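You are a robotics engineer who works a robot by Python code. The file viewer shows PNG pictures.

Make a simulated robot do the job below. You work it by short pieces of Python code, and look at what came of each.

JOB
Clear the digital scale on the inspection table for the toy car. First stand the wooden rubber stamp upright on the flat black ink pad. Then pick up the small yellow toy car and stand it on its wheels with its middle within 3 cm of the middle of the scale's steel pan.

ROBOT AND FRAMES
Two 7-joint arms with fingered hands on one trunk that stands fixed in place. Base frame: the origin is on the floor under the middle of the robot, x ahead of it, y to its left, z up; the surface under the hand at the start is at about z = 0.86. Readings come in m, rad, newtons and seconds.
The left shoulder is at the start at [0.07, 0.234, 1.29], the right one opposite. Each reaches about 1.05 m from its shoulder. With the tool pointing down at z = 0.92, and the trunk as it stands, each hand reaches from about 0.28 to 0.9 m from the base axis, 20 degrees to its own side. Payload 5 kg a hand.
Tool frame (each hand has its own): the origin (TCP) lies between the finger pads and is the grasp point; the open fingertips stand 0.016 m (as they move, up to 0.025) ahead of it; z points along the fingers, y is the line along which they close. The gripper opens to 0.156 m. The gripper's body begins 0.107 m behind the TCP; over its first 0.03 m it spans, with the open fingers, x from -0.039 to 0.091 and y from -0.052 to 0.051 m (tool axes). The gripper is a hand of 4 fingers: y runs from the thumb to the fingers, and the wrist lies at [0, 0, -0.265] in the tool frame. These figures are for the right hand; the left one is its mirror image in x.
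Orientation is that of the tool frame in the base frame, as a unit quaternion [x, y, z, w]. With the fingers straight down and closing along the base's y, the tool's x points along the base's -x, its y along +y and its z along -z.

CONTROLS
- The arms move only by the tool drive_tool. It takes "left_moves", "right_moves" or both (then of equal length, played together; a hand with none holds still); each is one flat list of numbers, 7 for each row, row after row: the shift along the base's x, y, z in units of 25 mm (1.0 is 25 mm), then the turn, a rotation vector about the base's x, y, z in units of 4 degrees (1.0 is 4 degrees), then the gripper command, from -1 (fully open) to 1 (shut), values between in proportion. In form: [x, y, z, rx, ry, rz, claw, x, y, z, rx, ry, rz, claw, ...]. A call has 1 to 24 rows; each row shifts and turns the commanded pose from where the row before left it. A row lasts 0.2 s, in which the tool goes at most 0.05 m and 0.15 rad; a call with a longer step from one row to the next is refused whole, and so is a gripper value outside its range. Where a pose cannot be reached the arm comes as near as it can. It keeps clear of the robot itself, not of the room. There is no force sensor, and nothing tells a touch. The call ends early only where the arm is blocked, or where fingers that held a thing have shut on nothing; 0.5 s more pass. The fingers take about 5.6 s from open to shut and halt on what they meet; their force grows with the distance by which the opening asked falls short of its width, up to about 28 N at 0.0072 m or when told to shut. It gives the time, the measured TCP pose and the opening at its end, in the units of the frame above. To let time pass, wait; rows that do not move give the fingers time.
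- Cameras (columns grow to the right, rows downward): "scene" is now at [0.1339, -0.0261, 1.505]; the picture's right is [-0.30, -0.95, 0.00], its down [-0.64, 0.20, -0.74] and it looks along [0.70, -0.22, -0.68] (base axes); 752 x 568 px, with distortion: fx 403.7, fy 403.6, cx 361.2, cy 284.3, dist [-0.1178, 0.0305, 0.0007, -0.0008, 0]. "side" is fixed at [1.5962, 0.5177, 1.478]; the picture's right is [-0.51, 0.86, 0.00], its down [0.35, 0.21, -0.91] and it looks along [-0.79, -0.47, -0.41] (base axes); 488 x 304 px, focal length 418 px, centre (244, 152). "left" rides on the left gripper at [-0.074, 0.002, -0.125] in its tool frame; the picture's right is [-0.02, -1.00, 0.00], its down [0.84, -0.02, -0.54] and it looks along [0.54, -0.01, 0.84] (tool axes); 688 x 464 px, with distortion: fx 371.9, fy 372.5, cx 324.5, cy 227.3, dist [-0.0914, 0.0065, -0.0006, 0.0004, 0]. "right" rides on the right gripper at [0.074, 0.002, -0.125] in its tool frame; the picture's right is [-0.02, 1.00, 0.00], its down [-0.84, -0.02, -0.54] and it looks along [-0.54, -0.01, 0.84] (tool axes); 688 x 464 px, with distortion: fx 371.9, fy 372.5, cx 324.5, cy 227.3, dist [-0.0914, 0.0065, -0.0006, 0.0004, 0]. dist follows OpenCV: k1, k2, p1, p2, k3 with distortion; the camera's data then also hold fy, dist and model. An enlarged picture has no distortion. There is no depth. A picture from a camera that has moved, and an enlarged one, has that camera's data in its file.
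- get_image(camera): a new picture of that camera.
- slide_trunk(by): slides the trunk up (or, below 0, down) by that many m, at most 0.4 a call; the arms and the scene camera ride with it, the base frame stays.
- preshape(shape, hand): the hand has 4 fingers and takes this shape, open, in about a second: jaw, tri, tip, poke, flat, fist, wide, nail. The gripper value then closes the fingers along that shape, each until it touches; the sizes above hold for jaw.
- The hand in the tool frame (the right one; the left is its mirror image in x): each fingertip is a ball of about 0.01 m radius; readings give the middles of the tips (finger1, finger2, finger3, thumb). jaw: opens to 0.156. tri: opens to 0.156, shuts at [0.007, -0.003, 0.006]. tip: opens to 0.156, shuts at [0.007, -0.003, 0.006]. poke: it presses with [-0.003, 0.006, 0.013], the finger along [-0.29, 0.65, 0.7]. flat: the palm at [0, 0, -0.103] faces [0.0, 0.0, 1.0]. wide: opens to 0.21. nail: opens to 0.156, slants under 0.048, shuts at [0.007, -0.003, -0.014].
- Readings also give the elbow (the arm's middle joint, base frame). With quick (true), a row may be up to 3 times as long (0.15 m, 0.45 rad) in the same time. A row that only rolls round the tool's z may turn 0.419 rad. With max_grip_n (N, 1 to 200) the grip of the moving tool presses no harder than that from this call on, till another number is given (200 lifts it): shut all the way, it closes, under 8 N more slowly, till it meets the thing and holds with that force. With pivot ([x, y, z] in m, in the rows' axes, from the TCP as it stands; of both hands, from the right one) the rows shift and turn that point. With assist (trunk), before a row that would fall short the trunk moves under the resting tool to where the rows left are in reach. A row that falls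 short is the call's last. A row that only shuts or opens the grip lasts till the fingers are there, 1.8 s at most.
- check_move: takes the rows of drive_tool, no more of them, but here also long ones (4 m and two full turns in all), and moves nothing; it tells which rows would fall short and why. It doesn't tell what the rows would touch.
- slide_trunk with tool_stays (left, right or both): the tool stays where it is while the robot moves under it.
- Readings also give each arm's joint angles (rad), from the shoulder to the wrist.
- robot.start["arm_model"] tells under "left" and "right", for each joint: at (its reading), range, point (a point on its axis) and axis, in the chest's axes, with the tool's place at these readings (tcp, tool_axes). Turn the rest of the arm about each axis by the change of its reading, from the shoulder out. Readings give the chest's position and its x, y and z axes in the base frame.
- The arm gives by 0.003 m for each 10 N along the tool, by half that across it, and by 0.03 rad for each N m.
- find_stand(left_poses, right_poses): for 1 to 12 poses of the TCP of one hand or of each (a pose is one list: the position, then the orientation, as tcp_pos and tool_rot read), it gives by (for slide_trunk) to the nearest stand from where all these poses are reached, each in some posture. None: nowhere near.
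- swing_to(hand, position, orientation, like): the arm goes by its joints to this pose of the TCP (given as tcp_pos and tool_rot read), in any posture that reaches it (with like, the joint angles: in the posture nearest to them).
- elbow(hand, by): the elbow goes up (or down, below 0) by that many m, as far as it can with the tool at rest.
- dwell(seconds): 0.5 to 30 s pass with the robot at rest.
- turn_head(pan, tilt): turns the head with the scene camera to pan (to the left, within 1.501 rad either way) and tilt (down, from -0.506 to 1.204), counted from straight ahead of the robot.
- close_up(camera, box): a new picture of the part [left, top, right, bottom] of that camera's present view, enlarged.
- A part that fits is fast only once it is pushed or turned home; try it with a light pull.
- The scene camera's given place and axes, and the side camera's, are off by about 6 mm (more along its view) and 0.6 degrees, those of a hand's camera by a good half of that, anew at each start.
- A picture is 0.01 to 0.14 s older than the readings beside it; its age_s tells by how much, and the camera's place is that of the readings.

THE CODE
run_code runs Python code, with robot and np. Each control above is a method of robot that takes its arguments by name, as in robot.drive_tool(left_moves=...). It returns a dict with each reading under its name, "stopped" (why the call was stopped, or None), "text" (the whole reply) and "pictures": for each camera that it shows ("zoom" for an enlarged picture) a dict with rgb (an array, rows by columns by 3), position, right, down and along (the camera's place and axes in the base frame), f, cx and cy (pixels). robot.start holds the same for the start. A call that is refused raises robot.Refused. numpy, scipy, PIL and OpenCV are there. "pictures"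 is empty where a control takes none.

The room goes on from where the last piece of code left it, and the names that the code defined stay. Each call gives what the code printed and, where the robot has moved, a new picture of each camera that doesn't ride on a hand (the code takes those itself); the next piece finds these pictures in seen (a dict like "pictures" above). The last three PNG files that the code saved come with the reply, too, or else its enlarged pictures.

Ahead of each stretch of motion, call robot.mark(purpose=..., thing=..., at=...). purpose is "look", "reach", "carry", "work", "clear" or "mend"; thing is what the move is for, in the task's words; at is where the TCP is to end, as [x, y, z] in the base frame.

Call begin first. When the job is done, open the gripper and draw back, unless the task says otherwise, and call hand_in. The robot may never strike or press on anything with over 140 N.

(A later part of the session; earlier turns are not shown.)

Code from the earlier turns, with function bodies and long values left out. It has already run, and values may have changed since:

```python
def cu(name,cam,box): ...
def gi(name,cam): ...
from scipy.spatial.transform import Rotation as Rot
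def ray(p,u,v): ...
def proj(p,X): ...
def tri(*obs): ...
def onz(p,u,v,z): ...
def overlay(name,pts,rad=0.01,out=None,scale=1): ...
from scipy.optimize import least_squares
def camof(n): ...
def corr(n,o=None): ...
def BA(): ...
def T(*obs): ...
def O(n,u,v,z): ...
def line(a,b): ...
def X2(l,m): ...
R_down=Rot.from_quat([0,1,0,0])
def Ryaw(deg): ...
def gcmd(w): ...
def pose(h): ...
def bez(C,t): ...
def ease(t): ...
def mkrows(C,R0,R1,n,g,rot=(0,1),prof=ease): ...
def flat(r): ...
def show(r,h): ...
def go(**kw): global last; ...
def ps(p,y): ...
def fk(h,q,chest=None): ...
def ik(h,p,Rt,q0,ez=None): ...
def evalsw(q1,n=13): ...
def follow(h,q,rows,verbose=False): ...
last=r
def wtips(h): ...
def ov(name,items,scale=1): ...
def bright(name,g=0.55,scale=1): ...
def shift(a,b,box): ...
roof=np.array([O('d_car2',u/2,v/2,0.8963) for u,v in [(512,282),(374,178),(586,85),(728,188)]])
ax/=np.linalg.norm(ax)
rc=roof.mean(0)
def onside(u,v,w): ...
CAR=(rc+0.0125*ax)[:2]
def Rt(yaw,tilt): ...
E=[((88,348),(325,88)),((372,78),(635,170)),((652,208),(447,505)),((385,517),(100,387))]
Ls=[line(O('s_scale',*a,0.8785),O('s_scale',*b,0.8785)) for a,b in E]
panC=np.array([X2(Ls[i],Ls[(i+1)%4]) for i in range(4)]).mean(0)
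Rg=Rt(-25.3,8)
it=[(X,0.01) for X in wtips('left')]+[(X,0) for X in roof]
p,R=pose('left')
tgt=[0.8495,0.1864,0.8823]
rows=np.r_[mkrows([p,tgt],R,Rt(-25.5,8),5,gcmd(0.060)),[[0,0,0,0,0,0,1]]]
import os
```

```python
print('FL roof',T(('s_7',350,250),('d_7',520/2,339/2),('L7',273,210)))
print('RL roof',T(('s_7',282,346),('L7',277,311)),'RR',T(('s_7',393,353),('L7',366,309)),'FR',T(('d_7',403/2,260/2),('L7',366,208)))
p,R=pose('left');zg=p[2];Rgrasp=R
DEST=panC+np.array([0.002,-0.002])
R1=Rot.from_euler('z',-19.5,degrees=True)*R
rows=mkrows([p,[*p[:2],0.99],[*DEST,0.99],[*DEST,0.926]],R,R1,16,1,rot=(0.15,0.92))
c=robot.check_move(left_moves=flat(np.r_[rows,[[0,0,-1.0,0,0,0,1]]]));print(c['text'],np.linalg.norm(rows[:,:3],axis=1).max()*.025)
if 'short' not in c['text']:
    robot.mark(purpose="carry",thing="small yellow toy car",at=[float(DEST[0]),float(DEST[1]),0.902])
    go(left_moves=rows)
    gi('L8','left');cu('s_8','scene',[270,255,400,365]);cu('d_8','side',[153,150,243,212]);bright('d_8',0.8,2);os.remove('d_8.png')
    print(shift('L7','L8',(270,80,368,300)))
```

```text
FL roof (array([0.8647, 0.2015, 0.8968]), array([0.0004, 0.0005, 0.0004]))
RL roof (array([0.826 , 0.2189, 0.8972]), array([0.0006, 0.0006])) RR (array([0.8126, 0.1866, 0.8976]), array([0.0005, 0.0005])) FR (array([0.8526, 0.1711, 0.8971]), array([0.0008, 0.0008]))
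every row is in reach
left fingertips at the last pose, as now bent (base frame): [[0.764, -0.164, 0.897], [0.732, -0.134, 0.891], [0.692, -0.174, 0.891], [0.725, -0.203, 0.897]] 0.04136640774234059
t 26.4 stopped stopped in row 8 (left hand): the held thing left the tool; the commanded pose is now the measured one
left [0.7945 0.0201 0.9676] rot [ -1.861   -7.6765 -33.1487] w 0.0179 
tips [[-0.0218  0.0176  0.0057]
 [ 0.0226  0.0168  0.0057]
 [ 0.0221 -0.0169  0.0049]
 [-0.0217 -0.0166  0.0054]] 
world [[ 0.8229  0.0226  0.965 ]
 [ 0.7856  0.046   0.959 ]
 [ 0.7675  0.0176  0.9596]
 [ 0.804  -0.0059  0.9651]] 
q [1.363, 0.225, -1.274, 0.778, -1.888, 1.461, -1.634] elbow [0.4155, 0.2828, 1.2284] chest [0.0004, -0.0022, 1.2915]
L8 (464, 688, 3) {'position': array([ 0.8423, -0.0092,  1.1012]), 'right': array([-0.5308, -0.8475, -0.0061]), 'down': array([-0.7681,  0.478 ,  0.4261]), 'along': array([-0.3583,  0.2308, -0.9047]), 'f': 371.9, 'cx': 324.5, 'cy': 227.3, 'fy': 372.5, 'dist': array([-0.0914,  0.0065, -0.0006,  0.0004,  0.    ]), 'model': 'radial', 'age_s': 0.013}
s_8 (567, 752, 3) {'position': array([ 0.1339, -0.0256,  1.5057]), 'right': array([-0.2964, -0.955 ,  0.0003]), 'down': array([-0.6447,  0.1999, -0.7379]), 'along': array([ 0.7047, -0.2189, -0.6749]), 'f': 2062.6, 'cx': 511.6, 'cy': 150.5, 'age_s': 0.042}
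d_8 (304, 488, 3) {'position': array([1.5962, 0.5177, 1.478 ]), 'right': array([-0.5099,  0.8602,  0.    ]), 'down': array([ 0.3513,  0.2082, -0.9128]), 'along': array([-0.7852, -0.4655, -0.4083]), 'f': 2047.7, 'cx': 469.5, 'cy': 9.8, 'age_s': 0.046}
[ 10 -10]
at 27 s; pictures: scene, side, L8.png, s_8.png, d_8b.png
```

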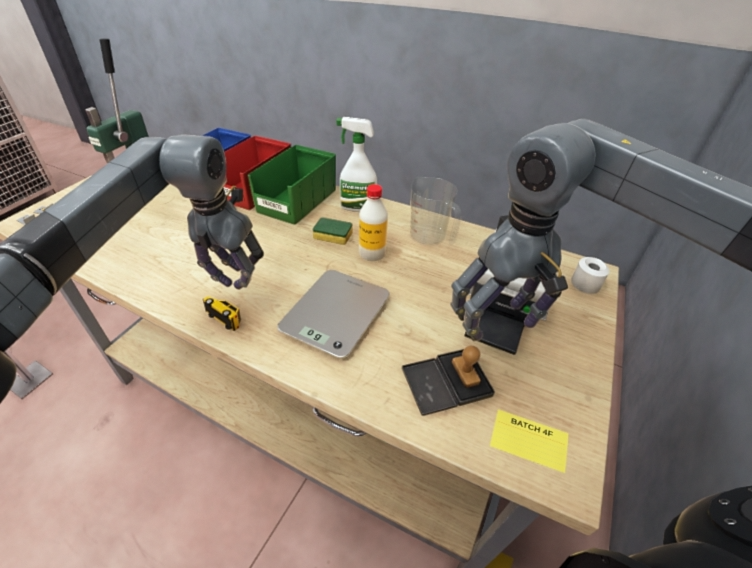

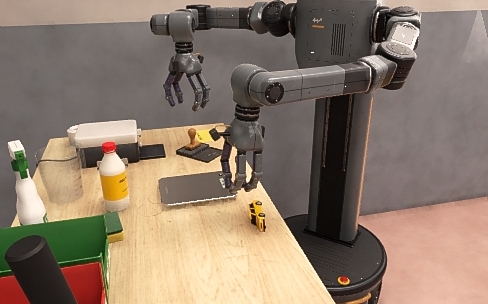

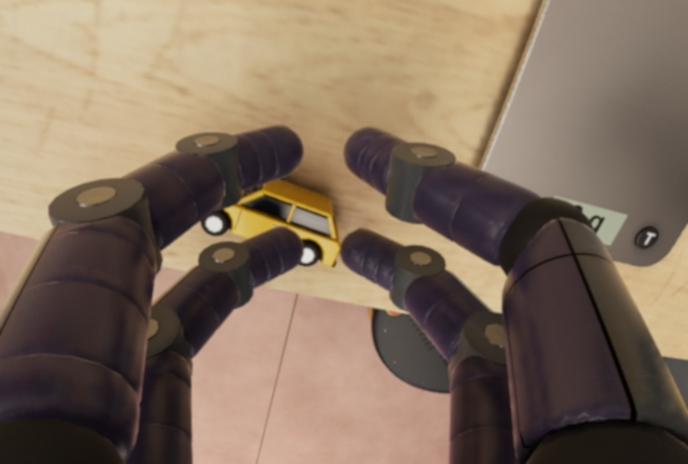

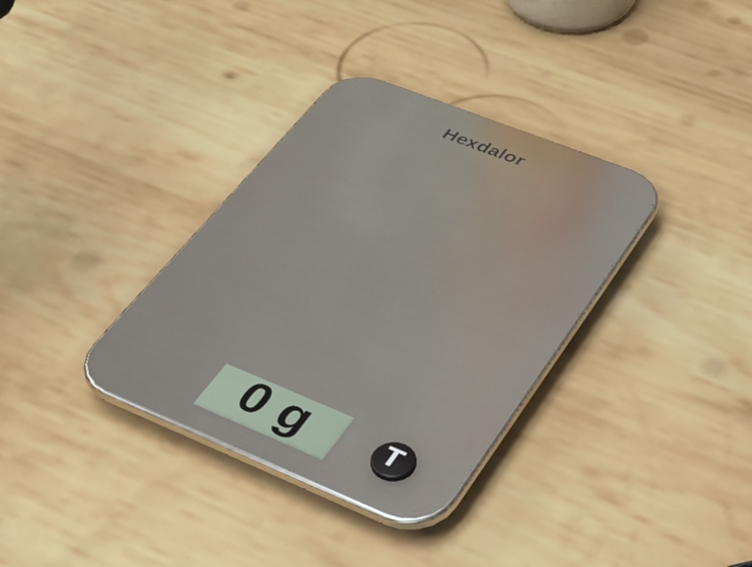

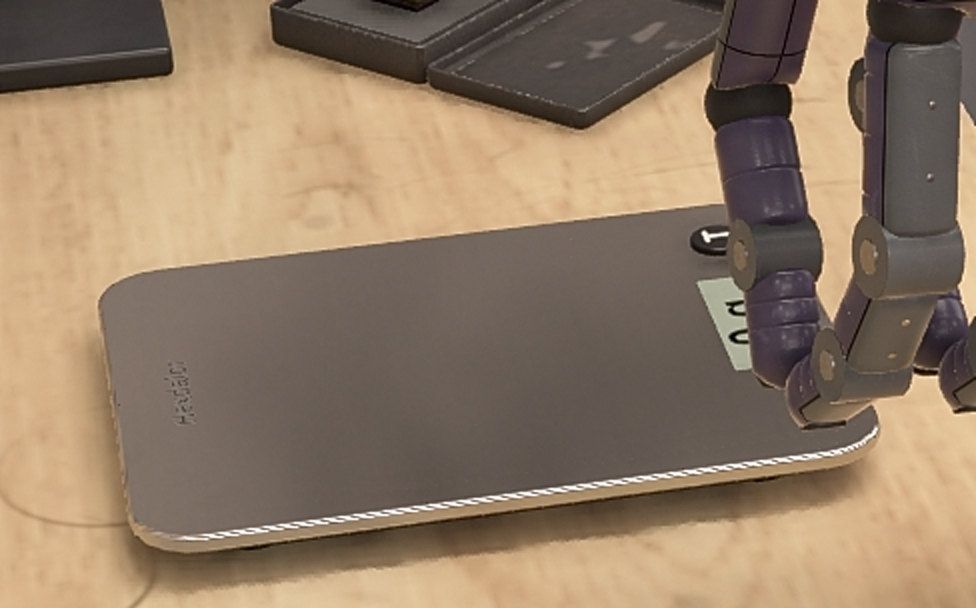

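```python
cu('s_9','scene',[188,285,258,340]);bright('s_9',0.6,1.3);os.remove('s_9.png')
cu('d_9','side',[228,195,292,238]);bright('d_9',0.7,2);os.remove('d_9.png')
cu('L_9','left',[180,160,380,300]);bright('L_9',0.7,1.4);os.remove('L_9.png')
r=robot.get_image(camera='left');print(r['text'])
```

```text
s_9 (567, 752, 3) {'position': array([ 0.1339, -0.027 ,  1.5057]), 'right': array([-0.2967, -0.955 , -0.0006]), 'down': array([-0.6446,  0.2008, -0.7377]), 'along': array([ 0.7046, -0.2185, -0.6752]), 'f': 4066.4, 'cx': 1791.5, 'cy': -6.8, 'age_s': 0.042}
d_9 (304, 488, 3) {'position': array([1.5962, 0.5177, 1.478 ]), 'right': array([-0.5099,  0.8602,  0.    ]), 'down': array([ 0.3513,  0.2082, -0.9128]), 'along': array([-0.7852, -0.4655, -0.4083]), 'f': 2952.5, 'cx': 130.9, 'cy': -304.0, 'age_s': 0.046}
L_9 (459, 688, 3) {'position': array([ 0.8424, -0.0082,  1.1003]), 'right': array([-0.5284, -0.849 , -0.0011]), 'down': array([-0.769 ,  0.478 ,  0.4243]), 'along': array([-0.3598,  0.2251, -0.9055]), 'f': 1199.1, 'cx': 491.3, 'cy': 220.1, 'age_s': 0.015}
taken
at 27 s; pictures: s_9b.png, d_9b.png, L_9b.png
```

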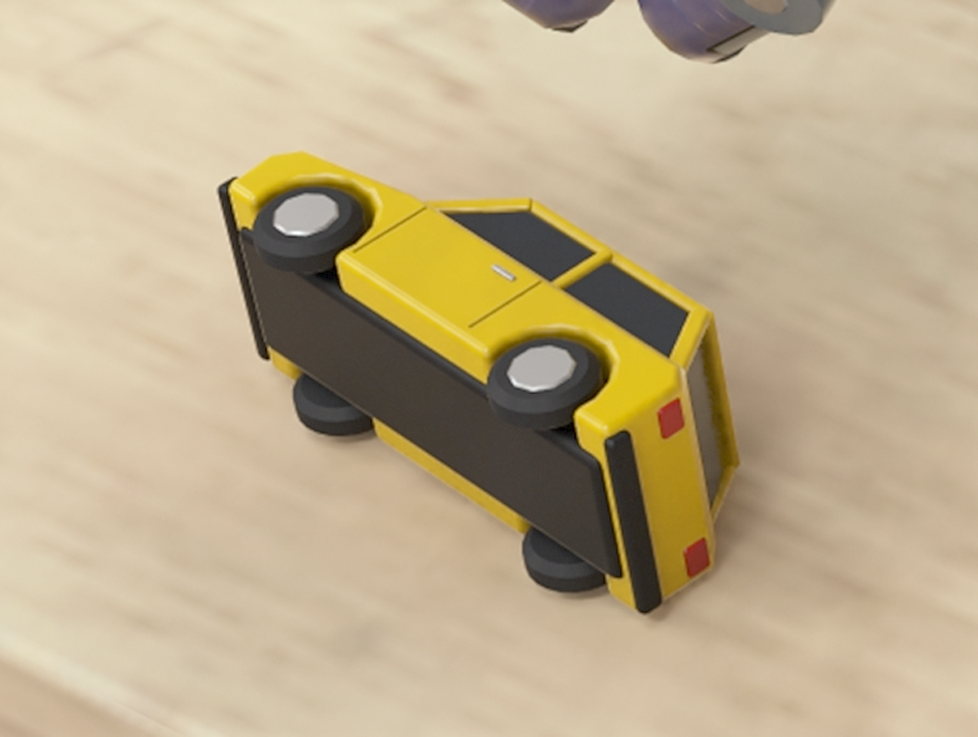

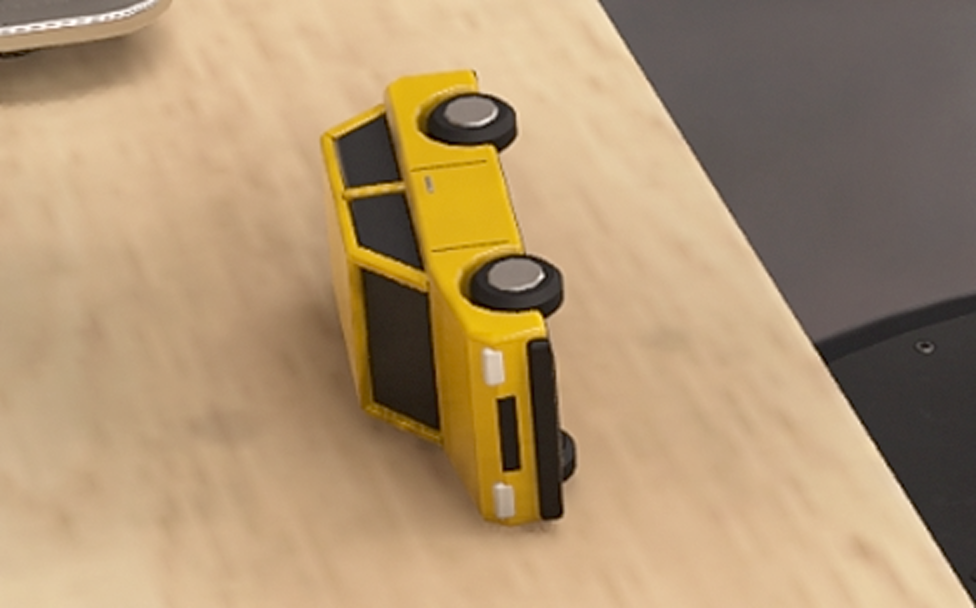

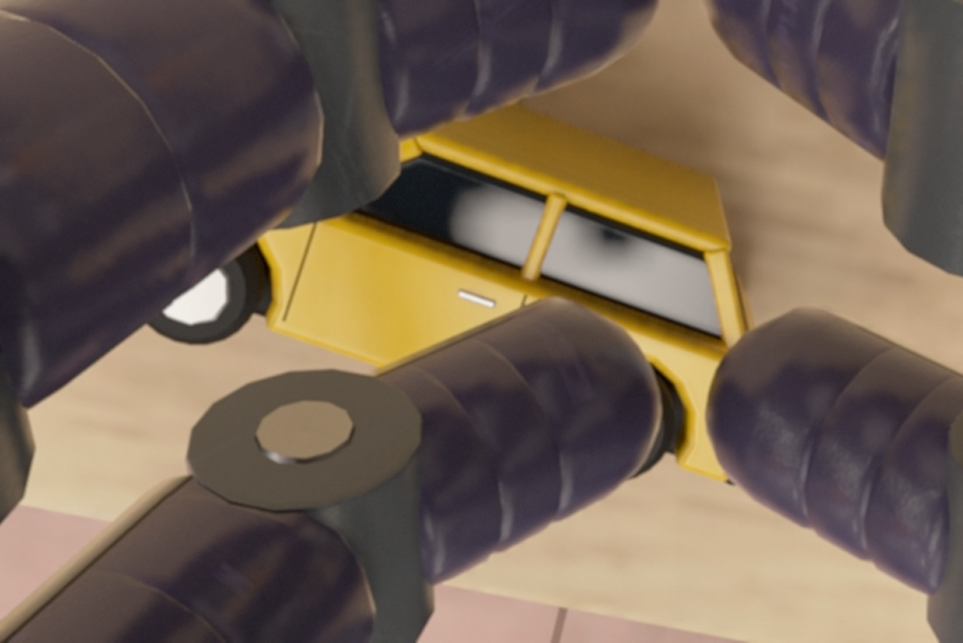

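```python
wf=T(('s_9',305/1.3,214/1.3),('d_9',516/2,273/2),('L_9',193/1.4,292/1.4));wr=T(('s_9',542/1.3,367/1.3),('d_9',471/2,110/2))
print(wf,wr,np.linalg.norm(wf[0]-wr[0]))
print('handle',T(('s_9',503/1.3,272/1.3),('d_9',429/2,184/2),('L_9',477/1.4,298/1.4)))
print('roof RL',T(('s_9',708/1.3,311/1.3),('d_9',323/2,136/2),('L_9',729/1.4,246/1.4)),'FL',T(('s_9',531/1.3,200/1.3),('d_9',349/2,257/2),('L_9',417/1.4,142/1.4)),'RR',T(('s_9',739/1.3,464/1.3),('L_9',717/1.4,177/1.4)))
cx_=wf[0]-wr[0];cx_[2]=0;cx_/=np.linalg.norm(cx_);cz_=np.array([cx_[1],-cx_[0],0]);c0=(wf[0]+wr[0])/2-0.008*cz_
print('heading',np.degrees(np.arctan2(cx_[1],cx_[0])),c0)
def cf(X): return np.array([(X-c0)@cx_,(X-c0)@cz_,X[2]])
zt=(wf[0][2]+wr[0][2])/2-0.0015
for n,uv in [('front bottom',(232,186)),('front top',(272,158)),('hood',(303,152)),('ws base',(428,205)),('rear bottom',(610,431)),('rear top',(680,385)),('rear deck',(678,366)),('sill f',(340,254)),('sill r',(487,350))]:
    print(n,cf(O('s_9',uv[0]/1.3,uv[1]/1.3,zt)))
for n,uv in [('bumper f lo',(219,186)),('bumper f hi',(233,178)),('bumper r lo',(610,443)),('bumper r hi',(629,434))]:
    print(n,cf(O('s_9',uv[0]/1.3,uv[1]/1.3,zt-0.001)))
for n,uv in [('front bottom',(544,333)),('front top',(490,339)),('hood',(468,333)),('rear bottom',(472,71)),('rear top',(402,77)),('rear deck',(387,86))]:
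    print(n,cf(O('d_9',uv[0]/2,uv[1]/2,zt)))
cu('d_10','side',[240,198,276,234]);bright('d_10',0.7,2);os.remove('d_10.png')
gi('R10','right')
```

```text
(array([0.7991, 0.0928, 0.9035]), array([0.0004, 0.0004, 0.0005])) (array([0.7541, 0.0588, 0.9033]), array([0., 0.])) 0.056414767404758835
handle (array([0.7786, 0.0634, 0.9019]), array([0.0003, 0.0002, 0.0003]))
roof RL (array([0.7659, 0.0334, 0.8966]), array([0.0004, 0.0003, 0.0005])) FL (array([0.7995, 0.0589, 0.8968]), array([0.0005, 0.0009, 0.0009])) RR (array([0.7636, 0.0352, 0.8639]), array([0., 0.]))
heading 37.05604917674048 [0.7718 0.0822 0.9034]
front bottom [0.0451 0.0062 0.9019]
front top [0.0452 0.0142 0.9019]
hood [0.0423 0.0181 0.9019]
ws base [0.0162 0.022  0.9019]
rear bottom [-0.0461  0.0058  0.9019]
rear top [-0.0472  0.0188  0.9019]
rear deck [-0.0438  0.0214  0.9019]
sill f [0.0185 0.0064 0.9019]
sill r [-0.0171  0.0061  0.9019]
bumper f lo [0.0478 0.0055 0.9009]
bumper f hi [0.0476 0.008  0.9009]
bumper r lo [-0.0472  0.0046  0.9009]
bumper r hi [-0.0481  0.0076  0.9009]
front bottom [0.0463 0.0059 0.9019]
front top [0.0469 0.0157 0.9019]
hood [0.0445 0.0193 0.9019]
rear bottom [-0.0446  0.0053  0.9019]
rear top [-0.0441  0.0189  0.9019]
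rear deck [-0.0412  0.0222  0.9019]
d_10 (304, 488, 3) {'position': array([1.5962, 0.5177, 1.478 ]), 'right': array([-0.5099,  0.8602,  0.    ]), 'down': array([ 0.3513,  0.2082, -0.9128]), 'along': array([-0.7852, -0.4655, -0.4083]), 'f': 3526.5, 'cx': 125.8, 'cy': -388.4, 'age_s': 0.046}
R10 (464, 688, 3) {'position': array([ 0.4057, -0.3747,  1.1638]), 'right': array([0.0534, 0.9986, 0.0016]), 'down': array([ 0.8349, -0.0455,  0.5486]), 'along': array([ 0.5478, -0.028 , -0.8361]), 'f': 371.9, 'cx': 324.5, 'cy': 227.3, 'fy': 372.5, 'dist': array([-0.0914,  0.0065, -0.0006,  0.0004,  0.    ]), 'model': 'radial', 'age_s': 0.021}
at 27 s; pictures: d_10b.png, R10.png
```

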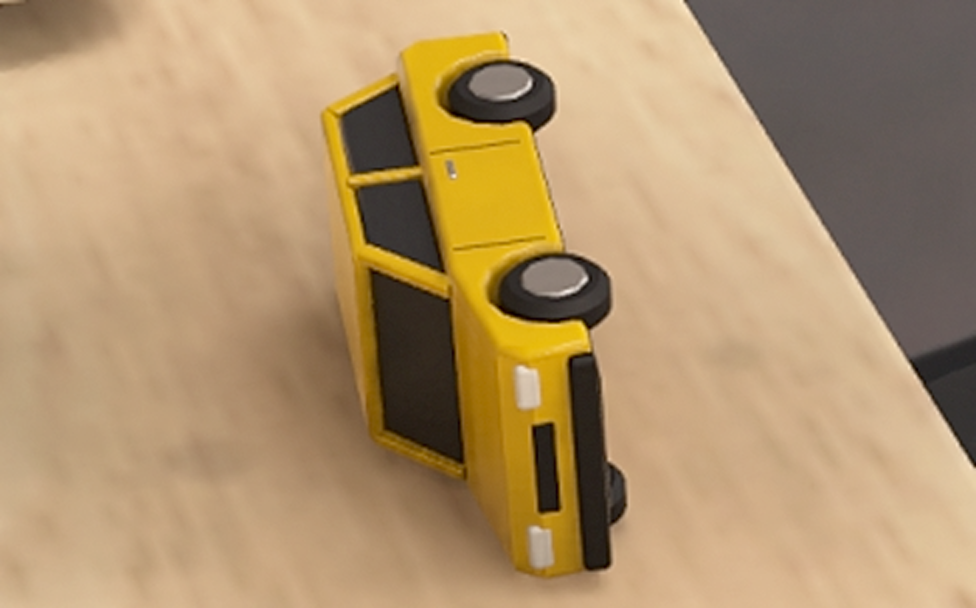

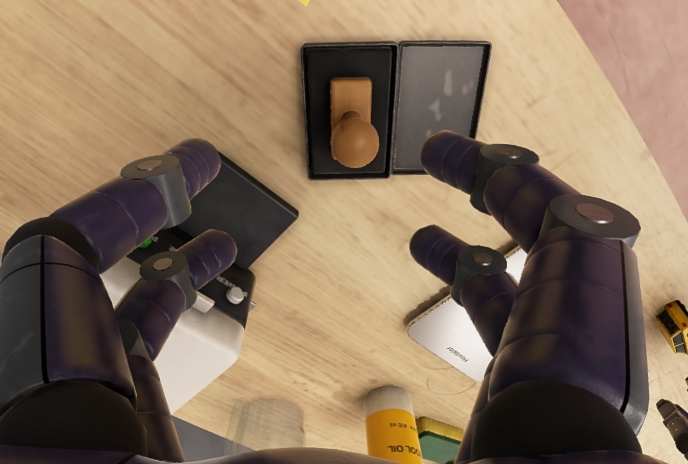

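```python
# model points (x forward, y left, z up), symmetric; observations: (picture,u,v,point,side)
mp={'roofF':[0.009,0.017,0.036],'roofR':[-0.034,0.017,0.036],'hubF':[0.0285,0.021,0.008],'hubR':[-0.0285,0.021,0.008],'head':[0.047,0.013,0.014],'tail':[-0.046,0.014,0.016],'bumpF':[0.048,0.018,0.007],'bumpR':[-0.048,0.018,0.007],'handle':[-0.007,0.02,0.018],'wsb':[0.022,0.017,0.023]}
up=[('d_car2',512/2,282/2,'roofF',1),('d_car2',374/2,178/2,'roofF',-1),('d_car2',586/2,85/2,'roofR',-1),('d_car2',728/2,188/2,'roofR',1),
('d_car2',424/2,497/2,'hubF',1),('d_car2',709/2,363/2,'hubR',1),('d_car2',305/2,475/2,'head',1),('d_car2',189/2,378/2,'head',-1),('d_car2',315/2,538/2,'bumpF',1),('d_car2',165/2,413/2,'bumpF',-1),('d_car2',598/2,356/2,'handle',1),('d_car2',446/2,379/2,'wsb',1),('d_car2',308/2,272/2,'wsb',-1),
('s_6',364,268,'roofF',1),('s_6',293,362,'roofR',1),('s_6',397,372,'roofR',-1),('s_6',447,422,'hubR',-1),('s_6',531,297,'hubF',-1),('s_6',296,434,'tail',1),('s_6',389,444,'tail',-1),('s_6',295,456,'bumpR',1),('s_6',411,468,'bumpR',-1),
('L_6',373/1.4,319/1.4,'roofF',1),('L_6',577/1.4,321/1.4,'roofF',-1),('L_6',377/1.4,553/1.4,'roofR',1),('L_6',565/1.4,555/1.4,'roofR',-1),('L_6',388/1.4,65/1.4,'head',1),('L_6',562/1.4,68/1.4,'head',-1),('L_6',367/1.4,51/1.4,'bumpF',1),('L_6',585/1.4,54/1.4,'bumpF',-1),('L_6',376/1.4,226/1.4,'wsb',1),('L_6',573/1.4,228/1.4,'wsb',-1)]
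sd=[('d_10',555/2,275/2,'hubF',1),('d_10',501/2,80/2,'hubR',1),('d_10',451/2,169/2,'handle',1),('d_10',325/2,112/2,'roofR',1),('d_10',356/2,256/2,'roofF',1),('d_10',372/2,434/2,'roofF',-1),('d_10',528/2,388/2,'head',1),('d_10',541/2,548/2,'head',-1),('d_10',581/2,358/2,'bumpF',1),('d_10',596/2,570/2,'bumpF',-1),('d_10',450/2,287/2,'wsb',1),('d_10',464/2,471/2,'wsb',-1),
('s_9',305/1.3,214/1.3,'hubF',1),('s_9',542/1.3,367/1.3,'hubR',1),('s_9',503/1.3,272/1.3,'handle',1),('s_9',708/1.3,311/1.3,'roofR',1),('s_9',531/1.3,200/1.3,'roofF',1),('s_9',739/1.3,464/1.3,'roofR',-1),('s_9',670/1.3,418/1.3,'tail',1),('s_9',697/1.3,557/1.3,'tail',-1),('s_9',620/1.3,437/1.3,'bumpR',1),('s_9',651/1.3,610/1.3,'bumpR',-1),('s_9',225/1.3,182/1.3,'bumpF',1),
('L_9',193/1.4,292/1.4,'hubF',1),('L_9',477/1.4,298/1.4,'handle',1),('L_9',729/1.4,246/1.4,'roofR',1),('L_9',417/1.4,142/1.4,'roofF',1),('L_9',717/1.4,177/1.4,'roofR',-1)]
keys=list(mp);CC={n:corr(n) for n in set(o[0] for o in up+sd)}
Rs0=Rot.from_matrix(np.array([cx_,[0,0,1],cz_]).T)
def rs(x):
    M=dict(zip(keys,x[9:].reshape(-1,3)));Ru=Rot.from_euler('z',x[2]);tu=np.array([x[0],x[1],0.86]);Rs=Rs0*Rot.from_rotvec(x[6:9]);r=[]
    for obs,R_,t_ in [(up,Ru,tu),(sd,Rs,x[3:6])]:
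        for n,u,v,k,s in obs:
            X=R_.apply(M[k]*[1,s,1])+t_;c=CC[n];r+=list((proj(c,X)-(u,v))*((X-c['position'])@c['along'])/c['f'])
    r.append(10*(M['hubF'][0]+M['hubR'][0]))
    return np.array(r)
s=least_squares(rs,np.r_[*CAR,np.radians(-25.3),c0[0],c0[1],0.882,0,0,0,np.array([mp[k] for k in keys]).ravel()],x_scale=0.01)
print('rms',np.sqrt(np.mean(s.fun**2)),np.abs(s.fun).max());print(s.x[:6],np.degrees(s.x[6:9]))
CM=dict(zip(keys,s.x[9:].reshape(-1,3)))
for k in keys: print(k,CM[k])
Rc=Rs0*Rot.from_rotvec(s.x[6:9]);tc=s.x[3:6];print(Rc.as_matrix())
```

```text
rms 0.0006308617160037063 0.0020821201185127784
[ 0.8501  0.1866 -0.4355  0.7712  0.0842  0.8822] [ 3.844  -0.5873  0.0898]
roofF [0.0077 0.0166 0.0363]
roofR [-0.035   0.0168  0.0366]
hubF [0.0284 0.0218 0.0085]
hubR [-0.0284  0.0218  0.0089]
head [0.045  0.0144 0.0154]
tail [-0.047   0.0153  0.0176]
bumpF [0.0466 0.0189 0.0071]
bumpR [-0.0474  0.019   0.0076]
handle [-0.0061  0.021   0.0197]
wsb [0.02   0.0167 0.0237]
[[ 0.8042  0.0389  0.5931]
 [ 0.5943 -0.0546 -0.8023]
 [ 0.0012  0.9977 -0.067 ]]
at 27 s; pictures: none, as the robot has not moved
```

```python
PIN=np.array([0.022,0,0.006])
Pp=tc+Rc.apply([-0.0007,0.002,0.0115]);yawc=np.degrees(np.arctan2(Rc.as_matrix()[1,0],Rc.as_matrix()[0,0]))-90;print(Pp,yawc)
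def pinrows(C,Rf,n,g,prof=ease):
    ts=np.linspace(0,1,400);Pn=np.array([bez(C,t) for t in ts]);s=np.r_[0,np.cumsum(np.linalg.norm(np.diff(Pn,axis=0),axis=1))];s/=max(s[-1],1e-9)
    Rp=Rf(0);pp=Pn[0]-Rp.apply(PIN);rows=[]
    for i in range(1,n+1):
        f=prof(i/n);R=Rf(i/n);p=np.array([np.interp(f,s,Pn[:,k]) for k in range(3)])-R.apply(PIN)
        rows.append([*((p-pp)/0.025),*(np.degrees((R*Rp.inv()).as_rotvec())/4),g]);pp=p;Rp=R
    return np.array(rows)
p,R=pose('left');ql=np.array(last['left_joint angles'])
for th in [-2]:
  Rg=Rt(yawc,th);G=Pp-Rg.apply(PIN);print(G)
  a=mkrows([p,[*G[:2],0.96],G],R,Rg,4,0)
  for yp in [-20,-45,-70]:
    b=pinrows([Pp,Pp+[0,0,0.07],[*panC,0.96],[*panC,0.896]],lambda t:Rt(yawc+(yp-yawc)*ease(t),th+(77-th)*ease(t)),18,0)
    print(th,yp,robot.check_move(left_moves=flat(np.r_[a,b]))['text'])
    F=follow('left',ql,np.r_[a,b]);print(np.round(F[3::3],2));print(fk('left',F[-1,:7])[2][3:])
```

```text
[0.7775 0.0745 0.8835] -53.53386039974029
[0.7907 0.0566 0.8887]
-2 -20 every row is in reach
left fingertips at the last pose, as now bent (base frame): [[0.738, -0.158, 0.938], [0.728, -0.155, 0.895], [0.72, -0.176, 0.895], [0.73, -0.178, 0.938]]
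[[ 1.33  0.07 -1.32  0.43 -1.9   1.48 -2.16  0.    0.39  0.41  0.22  1.22]
 [ 1.31  0.2  -1.29  0.65 -1.87  1.45 -2.05  0.    0.56  0.41  0.27  1.21]
 [ 1.24  0.39 -1.23  1.03 -1.88  1.28 -1.78  0.    0.72  0.39  0.34  1.19]
 [ 1.13  0.5  -1.21  1.39 -2.09  0.98 -1.38  0.    0.77  0.37  0.37  1.16]
 [ 0.95  0.47 -1.17  1.62 -2.71  0.83 -0.85  0.    0.16  0.34  0.36  1.11]
 [ 1.95 -0.27 -2.53  1.58 -2.86  0.94  0.97  0.    0.    0.39  0.12  1.39]
 [ 1.87 -0.35 -2.57  1.51 -2.86  1.07  1.01  0.04  0.    0.39  0.1   1.36]]
[[ 0.3885  0.0952  1.3595]
 [ 0.4343  0.0131  1.2569]
 [ 0.4806 -0.0825  0.9814]
 [ 0.5311 -0.1003  0.9687]]
-2 -45 every row is in reach
left fingertips at the last pose, as now bent (base frame): [[0.739, -0.164, 0.938], [0.732, -0.157, 0.895], [0.716, -0.173, 0.895], [0.724, -0.179, 0.938]]
[[ 1.33  0.07 -1.32  0.43 -1.9   1.48 -2.16  0.    0.39  0.41  0.22  1.22]
 [ 1.31  0.2  -1.29  0.65 -1.87  1.45 -2.07  0.    0.56  0.41  0.27  1.21]
 [ 1.24  0.38 -1.22  1.01 -1.84  1.29 -1.91  0.    0.72  0.39  0.33  1.19]
 [ 1.1   0.5  -1.17  1.32 -1.91  0.97 -1.74  0.    0.91  0.36  0.37  1.16]
 [ 0.93  0.53 -1.14  1.48 -2.13  0.59 -1.56  0.    0.73  0.33  0.38  1.11]
 [ 0.72  0.45 -1.05  1.48 -2.42  0.31 -1.46  0.    0.44  0.3   0.36  1.05]
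 [ 0.64  0.42 -1.02  1.44 -2.49  0.16 -1.47  0.    0.37  0.28  0.35  1.04]]
[[ 0.283   0.3493  1.0359]
 [ 0.3918  0.2688  1.0034]
 [ 0.5421  0.0159  0.9784]
 [ 0.5799 -0.022   0.9661]]
-2 -70 left hand would fall short: row 21 (row 21: joint 7 at its end (1 is at the shoulder); short by 0.003 m and 0.017 rad; another posture of the arm reaches the last pose; with assist the robot looks for a place from which the rows are in reach)
left fingertips at the last pose, as now bent (base frame): [[0.738, -0.171, 0.938], [0.735, -0.161, 0.895], [0.713, -0.169, 0.895], [0.718, -0.178, 0.938]]
[[ 1.33  0.07 -1.32  0.43 -1.9   1.48 -2.16  0.    0.39  0.41  0.22  1.22]
 [ 1.31  0.2  -1.29  0.65 -1.87  1.45 -2.1   0.    0.56  0.41  0.27  1.21]
 [ 1.24  0.37 -1.22  0.98 -1.82  1.3  -2.04  0.    0.7   0.39  0.33  1.19]
 [ 1.07  0.47 -1.11  1.22 -1.74  1.02 -2.1   0.    0.87  0.36  0.37  1.15]
 [ 0.84  0.45 -1.    1.28 -1.58  0.73 -2.39  0.    0.62  0.33  0.36  1.09]
 [ 0.62  0.3  -0.84  1.19 -1.34  0.64 -2.87  0.    0.13  0.29  0.31  1.02]
 [ 0.44  0.09 -0.49  1.13 -1.57  0.82 -3.    0.09  0.    0.25  0.25  0.99]]
[[0.2456 0.2461 0.9857]
 [0.3712 0.203  0.944 ]
 [0.633  0.0739 0.9878]
 [0.6516 0.0239 0.9743]]
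at 27 s; pictures: scene, side
```

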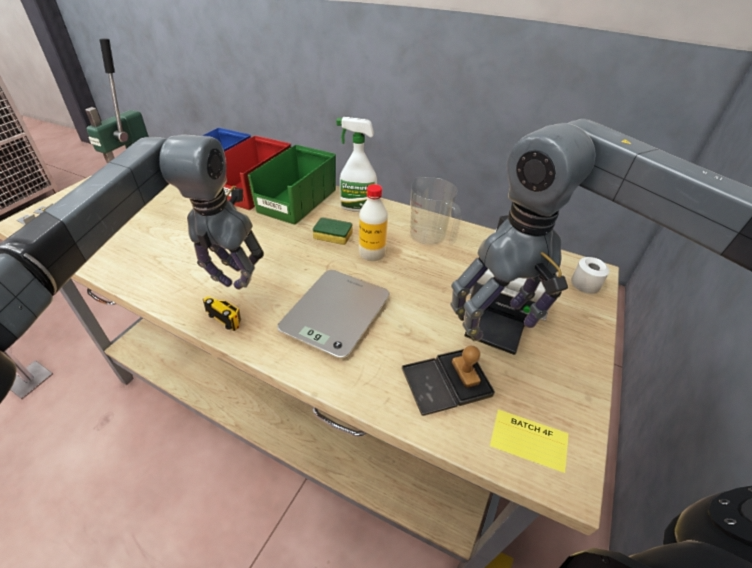

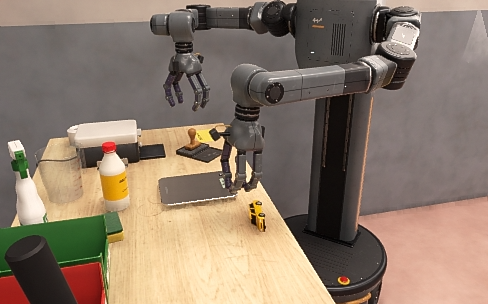

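```python
Rg=Rt(yawc,-2);G=Pp-Rg.apply(PIN)
p,R=pose('left')
robot.mark(purpose="mend",thing="small yellow toy car",at=[float(x) for x in G])
go(left_moves=mkrows([p,[*G[:2],0.96],[*G[:2],0.927]],R,Rg,16,gcmd(0.116)))
t=wtips('left')
carpts=lambda Rc,tc:[(tc+Rc.apply(CM[k]*[1,s,1]),0) for k in CM for s in ([1,-1] if k in('roofF','roofR') else [1])]
it=[(X,0.01) for X in t]+carpts(Rc,tc)
cu('d_11','side',[215,180,295,240]);ov('d_11',it,2)
cu('s_11','scene',[165,255,275,340]);ov('s_11',it)
gi('L11','left');ov('L11',it,1.4)
```

```text
t 30.4 stopped None
left [0.7891 0.0583 0.9269] rot [  0.7133   1.9022 -53.3811] w 0.1138 
tips [[-0.0217  0.0675  0.006 ]
 [ 0.0222  0.0665  0.0079]
 [ 0.0223 -0.0672  0.0059]
 [-0.0216 -0.0674  0.0065]] 
world [[0.8561 0.0813 0.9199]
 [0.8291 0.116  0.9195]
 [0.7217 0.0363 0.922 ]
 [0.7477 0.0009 0.9199]] 
q [1.374, 0.11, -1.323, 0.501, -1.878, 1.538, -2.126] elbow [0.4197, 0.2403, 1.2279] chest [0.0002, -0.0005, 1.2901]
d_11 (304, 488, 3) {'position': array([1.5962, 0.5177, 1.478 ]), 'right': array([-0.5099,  0.8602,  0.    ]), 'down': array([ 0.3513,  0.2082, -0.9128]), 'along': array([-0.7852, -0.4655, -0.4083]), 'f': 2115.9, 'cx': 188.3, 'cy': -141.9, 'age_s': 0.018}
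s_11 (567, 752, 3) {'position': array([ 0.134 , -0.0264,  1.5057]), 'right': array([-0.2966, -0.955 , -0.0002]), 'down': array([-0.6447,  0.2004, -0.7377]), 'along': array([ 0.7046, -0.2187, -0.6751]), 'f': 2617.2, 'cx': 1311.2, 'cy': 195.9, 'age_s': 0.047}
L11 (464, 688, 3) {'position': array([ 0.8378, -0.0022,  1.0492]), 'right': array([-0.788 , -0.6157,  0.0024]), 'down': array([-0.5027,  0.6455,  0.575 ]), 'along': array([-0.3556,  0.4518, -0.8181]), 'f': 371.9, 'cx': 324.5, 'cy': 227.3, 'fy': 372.5, 'dist': array([-0.0914,  0.0065, -0.0006,  0.0004,  0.    ]), 'model': 'radial', 'age_s': 0.021}
at 30 s; pictures: scene, side, d_11.png, s_11.png, L11.png
```

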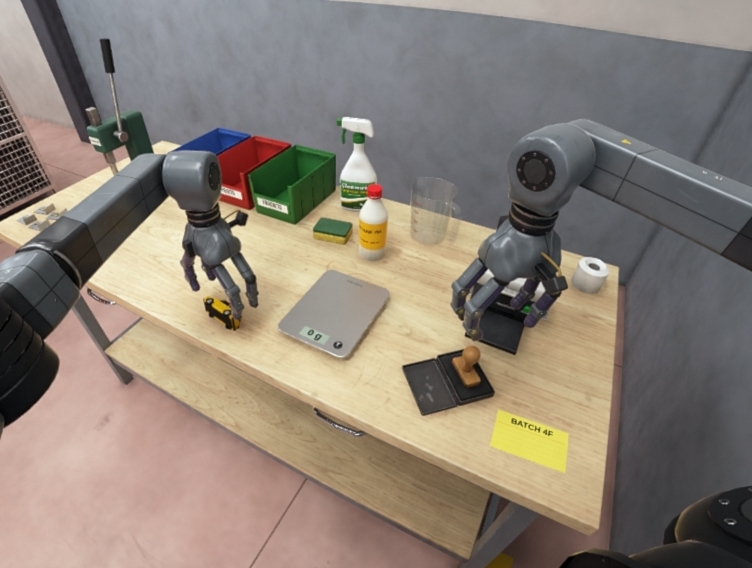

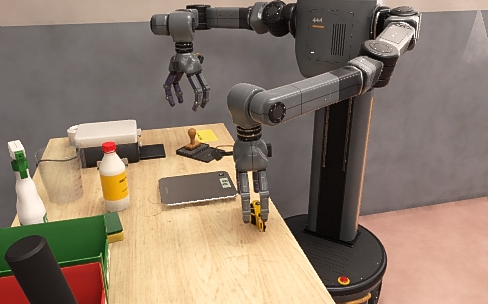

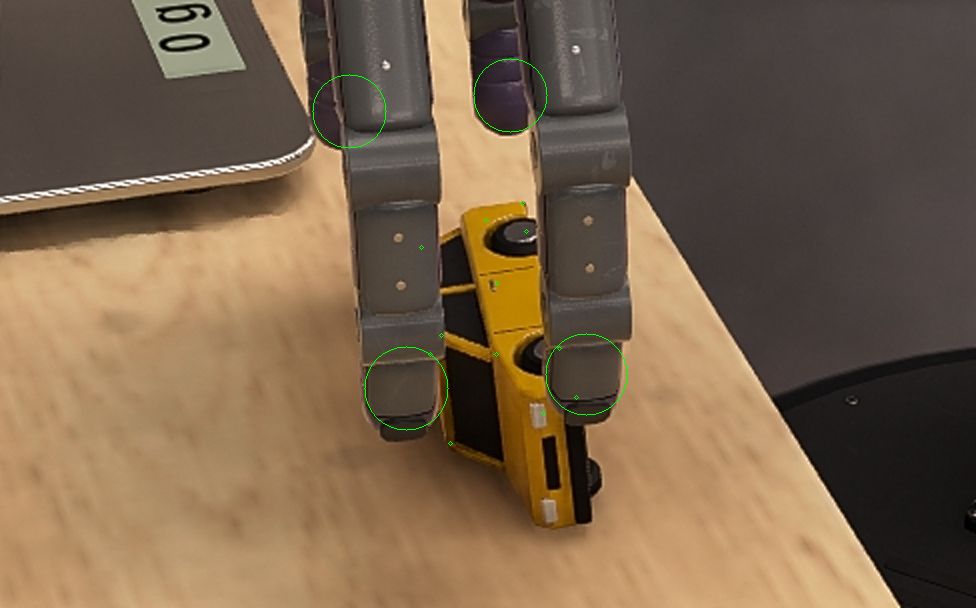

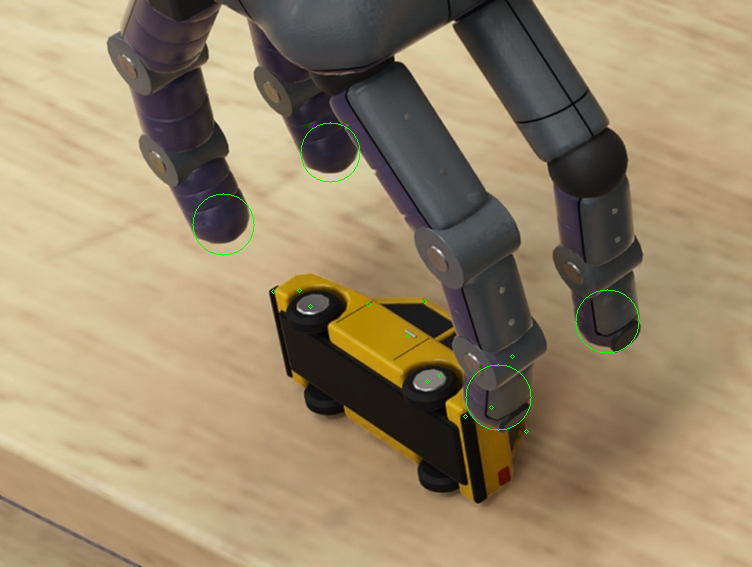

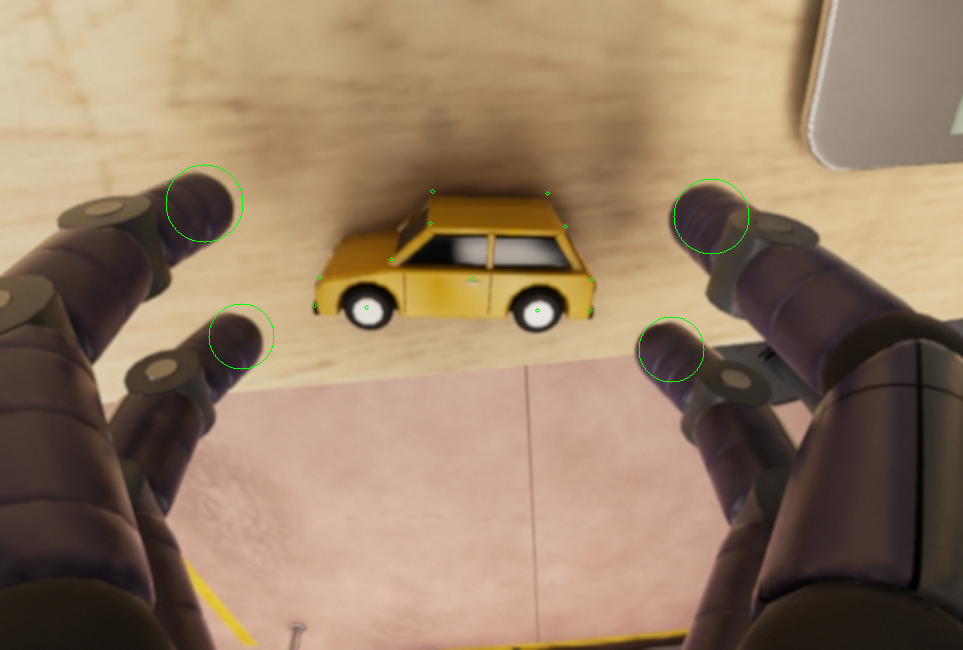

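```python
p,R=pose('left')
go(left_moves=mkrows([p,G],R,Rg,5,[gcmd(w) for w in (0.116,0.116,0.116,0.111,0.107)]))
t=wtips('left');print('tips in car frame',Rc.inv().apply(t-tc))
it=[(X,0.01) for X in t]+carpts(Rc,tc)
cu('d_12','side',[225,190,290,238]);ov('d_12',it,2)
cu('s_12','scene',[180,275,270,345]);ov('s_12',it)
cu('L_12','left',[130,150,510,330]);ov('L_12',it,1.4)
```

```text
t 31.8 stopped None
left [0.7917 0.0558 0.888 ] rot [  0.9518   1.6656 -53.8943] w 0.1018 
tips [[-0.0222  0.0563  0.0072]
 [ 0.0218  0.0586  0.0074]
 [ 0.0231 -0.0581  0.0069]
 [-0.0219 -0.0612  0.0068]] 
world [[0.8501 0.0712 0.8802]
 [0.8261 0.1081 0.8814]
 [0.731  0.0404 0.8818]
 [0.755  0.0022 0.8804]] 
q [1.335, 0.07, -1.333, 0.424, -1.885, 1.471, -2.162] elbow [0.4154, 0.2247, 1.2143] chest [0.0001, -0.0006, 1.2901]
tips in car frame [[ 0.0558  0.0017  0.0574]
 [ 0.0584 -0.      0.0135]
 [-0.0583  0.0004  0.0114]
 [-0.0617  0.002   0.0564]]
d_12 (304, 488, 3) {'position': array([1.5962, 0.5177, 1.478 ]), 'right': array([-0.5099,  0.8602,  0.    ]), 'down': array([ 0.3513,  0.2082, -0.9128]), 'along': array([-0.7852, -0.4655, -0.4083]), 'f': 2644.9, 'cx': 158.5, 'cy': -240.7, 'age_s': 0.044}
s_12 (567, 752, 3) {'position': array([ 0.1339, -0.0264,  1.5057]), 'right': array([-0.2967, -0.955 , -0.0002]), 'down': array([-0.6446,  0.2004, -0.7378]), 'along': array([ 0.7046, -0.2187, -0.675 ]), 'f': 3193.1, 'cx': 1473.3, 'cy': 75.3, 'age_s': 0.039}
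L_12 (459, 688, 3) {'position': array([ 0.8403, -0.0054,  1.0119]), 'right': array([-0.7925, -0.6098, -0.0016]), 'down': array([-0.5021,  0.6512,  0.5691]), 'along': array([-0.346 ,  0.4519, -0.8223]), 'f': 651.5, 'cx': 352.7, 'cy': 205.8, 'age_s': 0.013}
at 32 s; pictures: scene, side, d_12.png, s_12.png, L_12.png
```

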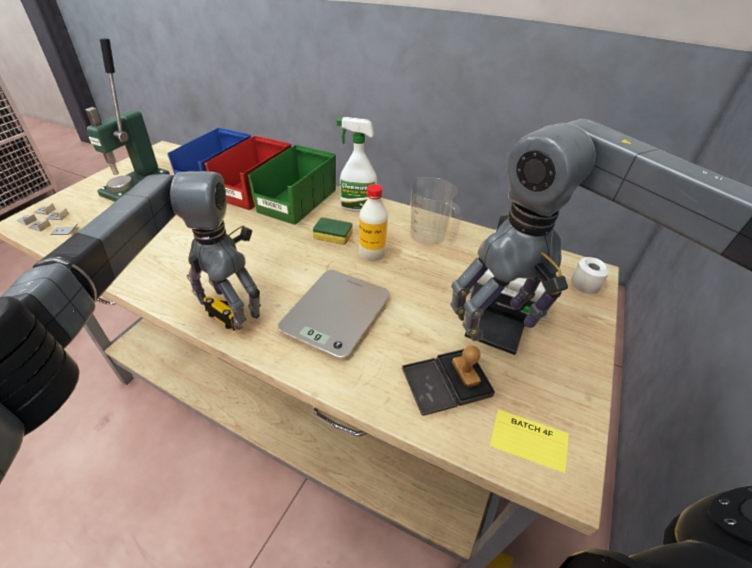

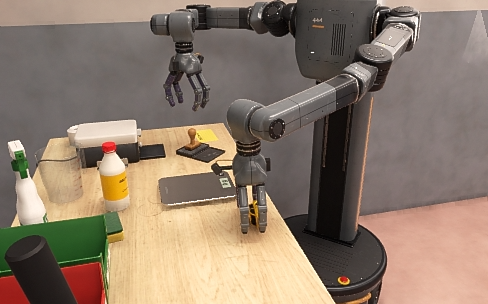

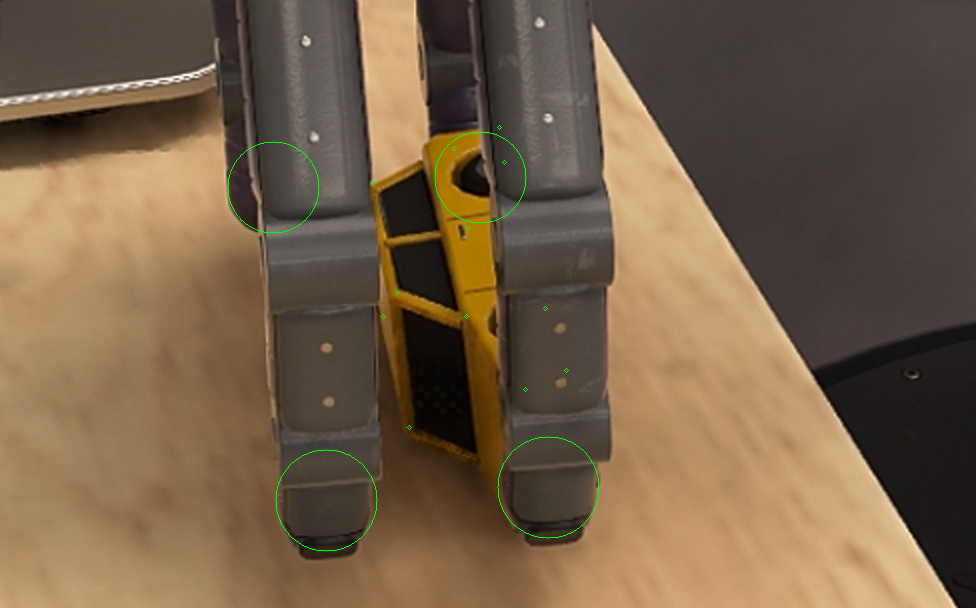

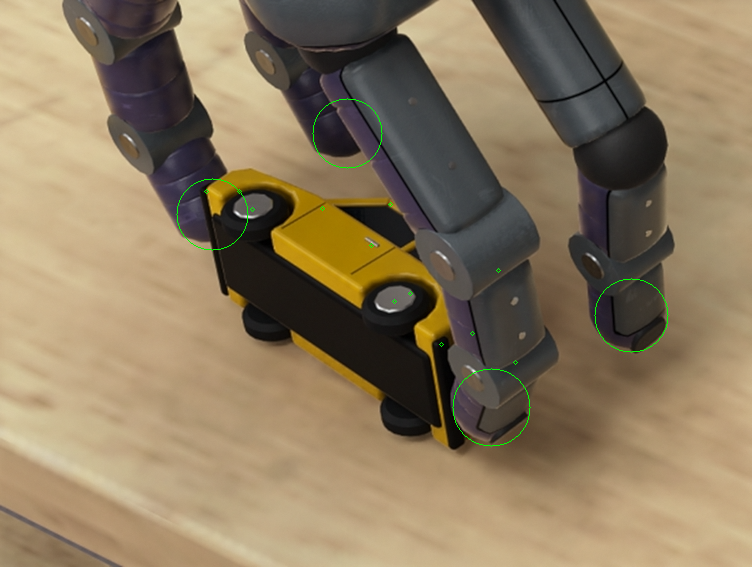

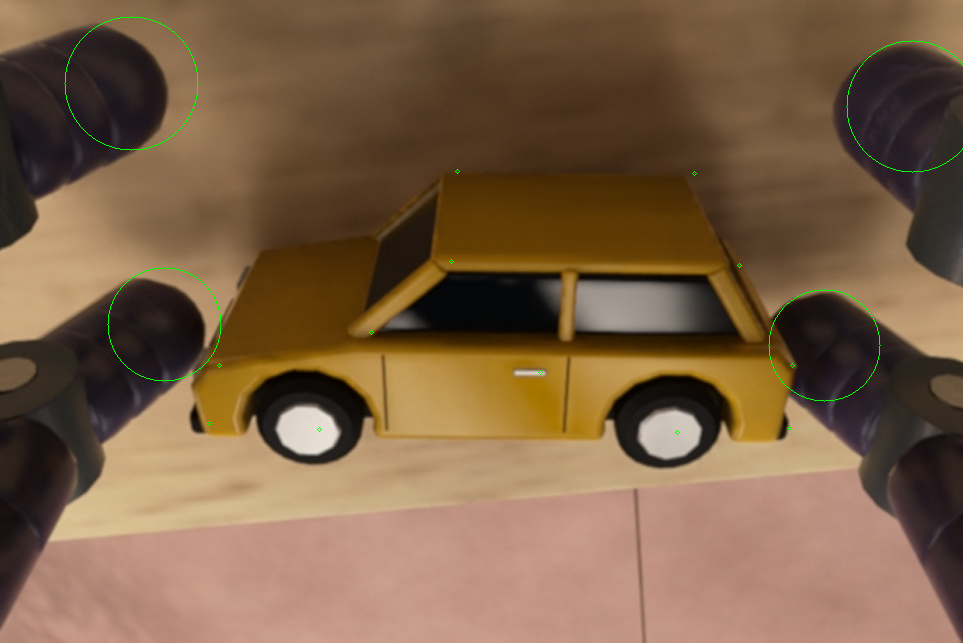

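```python
p,R=pose('left')
robot.mark(purpose="mend",thing="small yellow toy car",at=[float(p[0]),float(p[1]),float(p[2]+0.022)])
g=gcmd(0.083)
rows=np.r_[[[0,0,0,0,0,0,g]],mkrows([p,p+[0,0,0.022]],R,R,4,g)]
go(left_moves=rows,max_grip_n=20)
cu('d_13','side',[222,182,294,236]);bright('d_13',0.7,2);os.remove('d_13.png')
cu('s_13','scene',[175,268,270,340])
cu('L_13','left',[130,150,510,330]);bright('L_13',0.7,1.4);os.remove('L_13.png')
```

```text
t 34.9 stopped None
left [0.7924 0.0567 0.9097] rot [  0.9515   1.5462 -53.997 ] w 0.0851 
tips [[-0.0218  0.051   0.0064]
 [ 0.022   0.054   0.0062]
 [ 0.0224 -0.0546  0.0073]
 [-0.022  -0.0504  0.0063]] 
world [[0.8464 0.0692 0.9028]
 [0.8231 0.1064 0.9043]
 [0.7349 0.0429 0.903 ]
 [0.7644 0.0095 0.9026]] 
q [1.36, 0.086, -1.332, 0.459, -1.878, 1.503, -2.149] elbow [0.4163, 0.2306, 1.2231] chest [0.0002, -0.0005, 1.2901]
d_13 (304, 488, 3) {'position': array([1.5962, 0.5177, 1.478 ]), 'right': array([-0.5099,  0.8602,  0.    ]), 'down': array([ 0.3513,  0.2082, -0.9128]), 'along': array([-0.7852, -0.4655, -0.4083]), 'f': 2351.0, 'cx': 165.2, 'cy': -168.9, 'age_s': 0.017}
s_13 (567, 752, 3) {'position': array([ 0.134 , -0.0263,  1.5057]), 'right': array([-0.2966, -0.955 , -0.0001]), 'down': array([-0.6447,  0.2003, -0.7377]), 'along': array([ 0.7046, -0.2187, -0.6751]), 'f': 3054.4, 'cx': 1446.0, 'cy': 130.9, 'age_s': 0.046}
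L_13 (459, 688, 3) {'position': array([ 0.8394, -0.0059,  1.0343]), 'right': array([-0.7932, -0.6089, -0.0028]), 'down': array([-0.5023,  0.6519,  0.568 ]), 'along': array([-0.3441,  0.452 , -0.8229]), 'f': 651.5, 'cx': 352.7, 'cy': 205.8, 'age_s': 0.019}
at 35 s; pictures: scene, side, d_13b.png, s_13.png, L_13b.png
```

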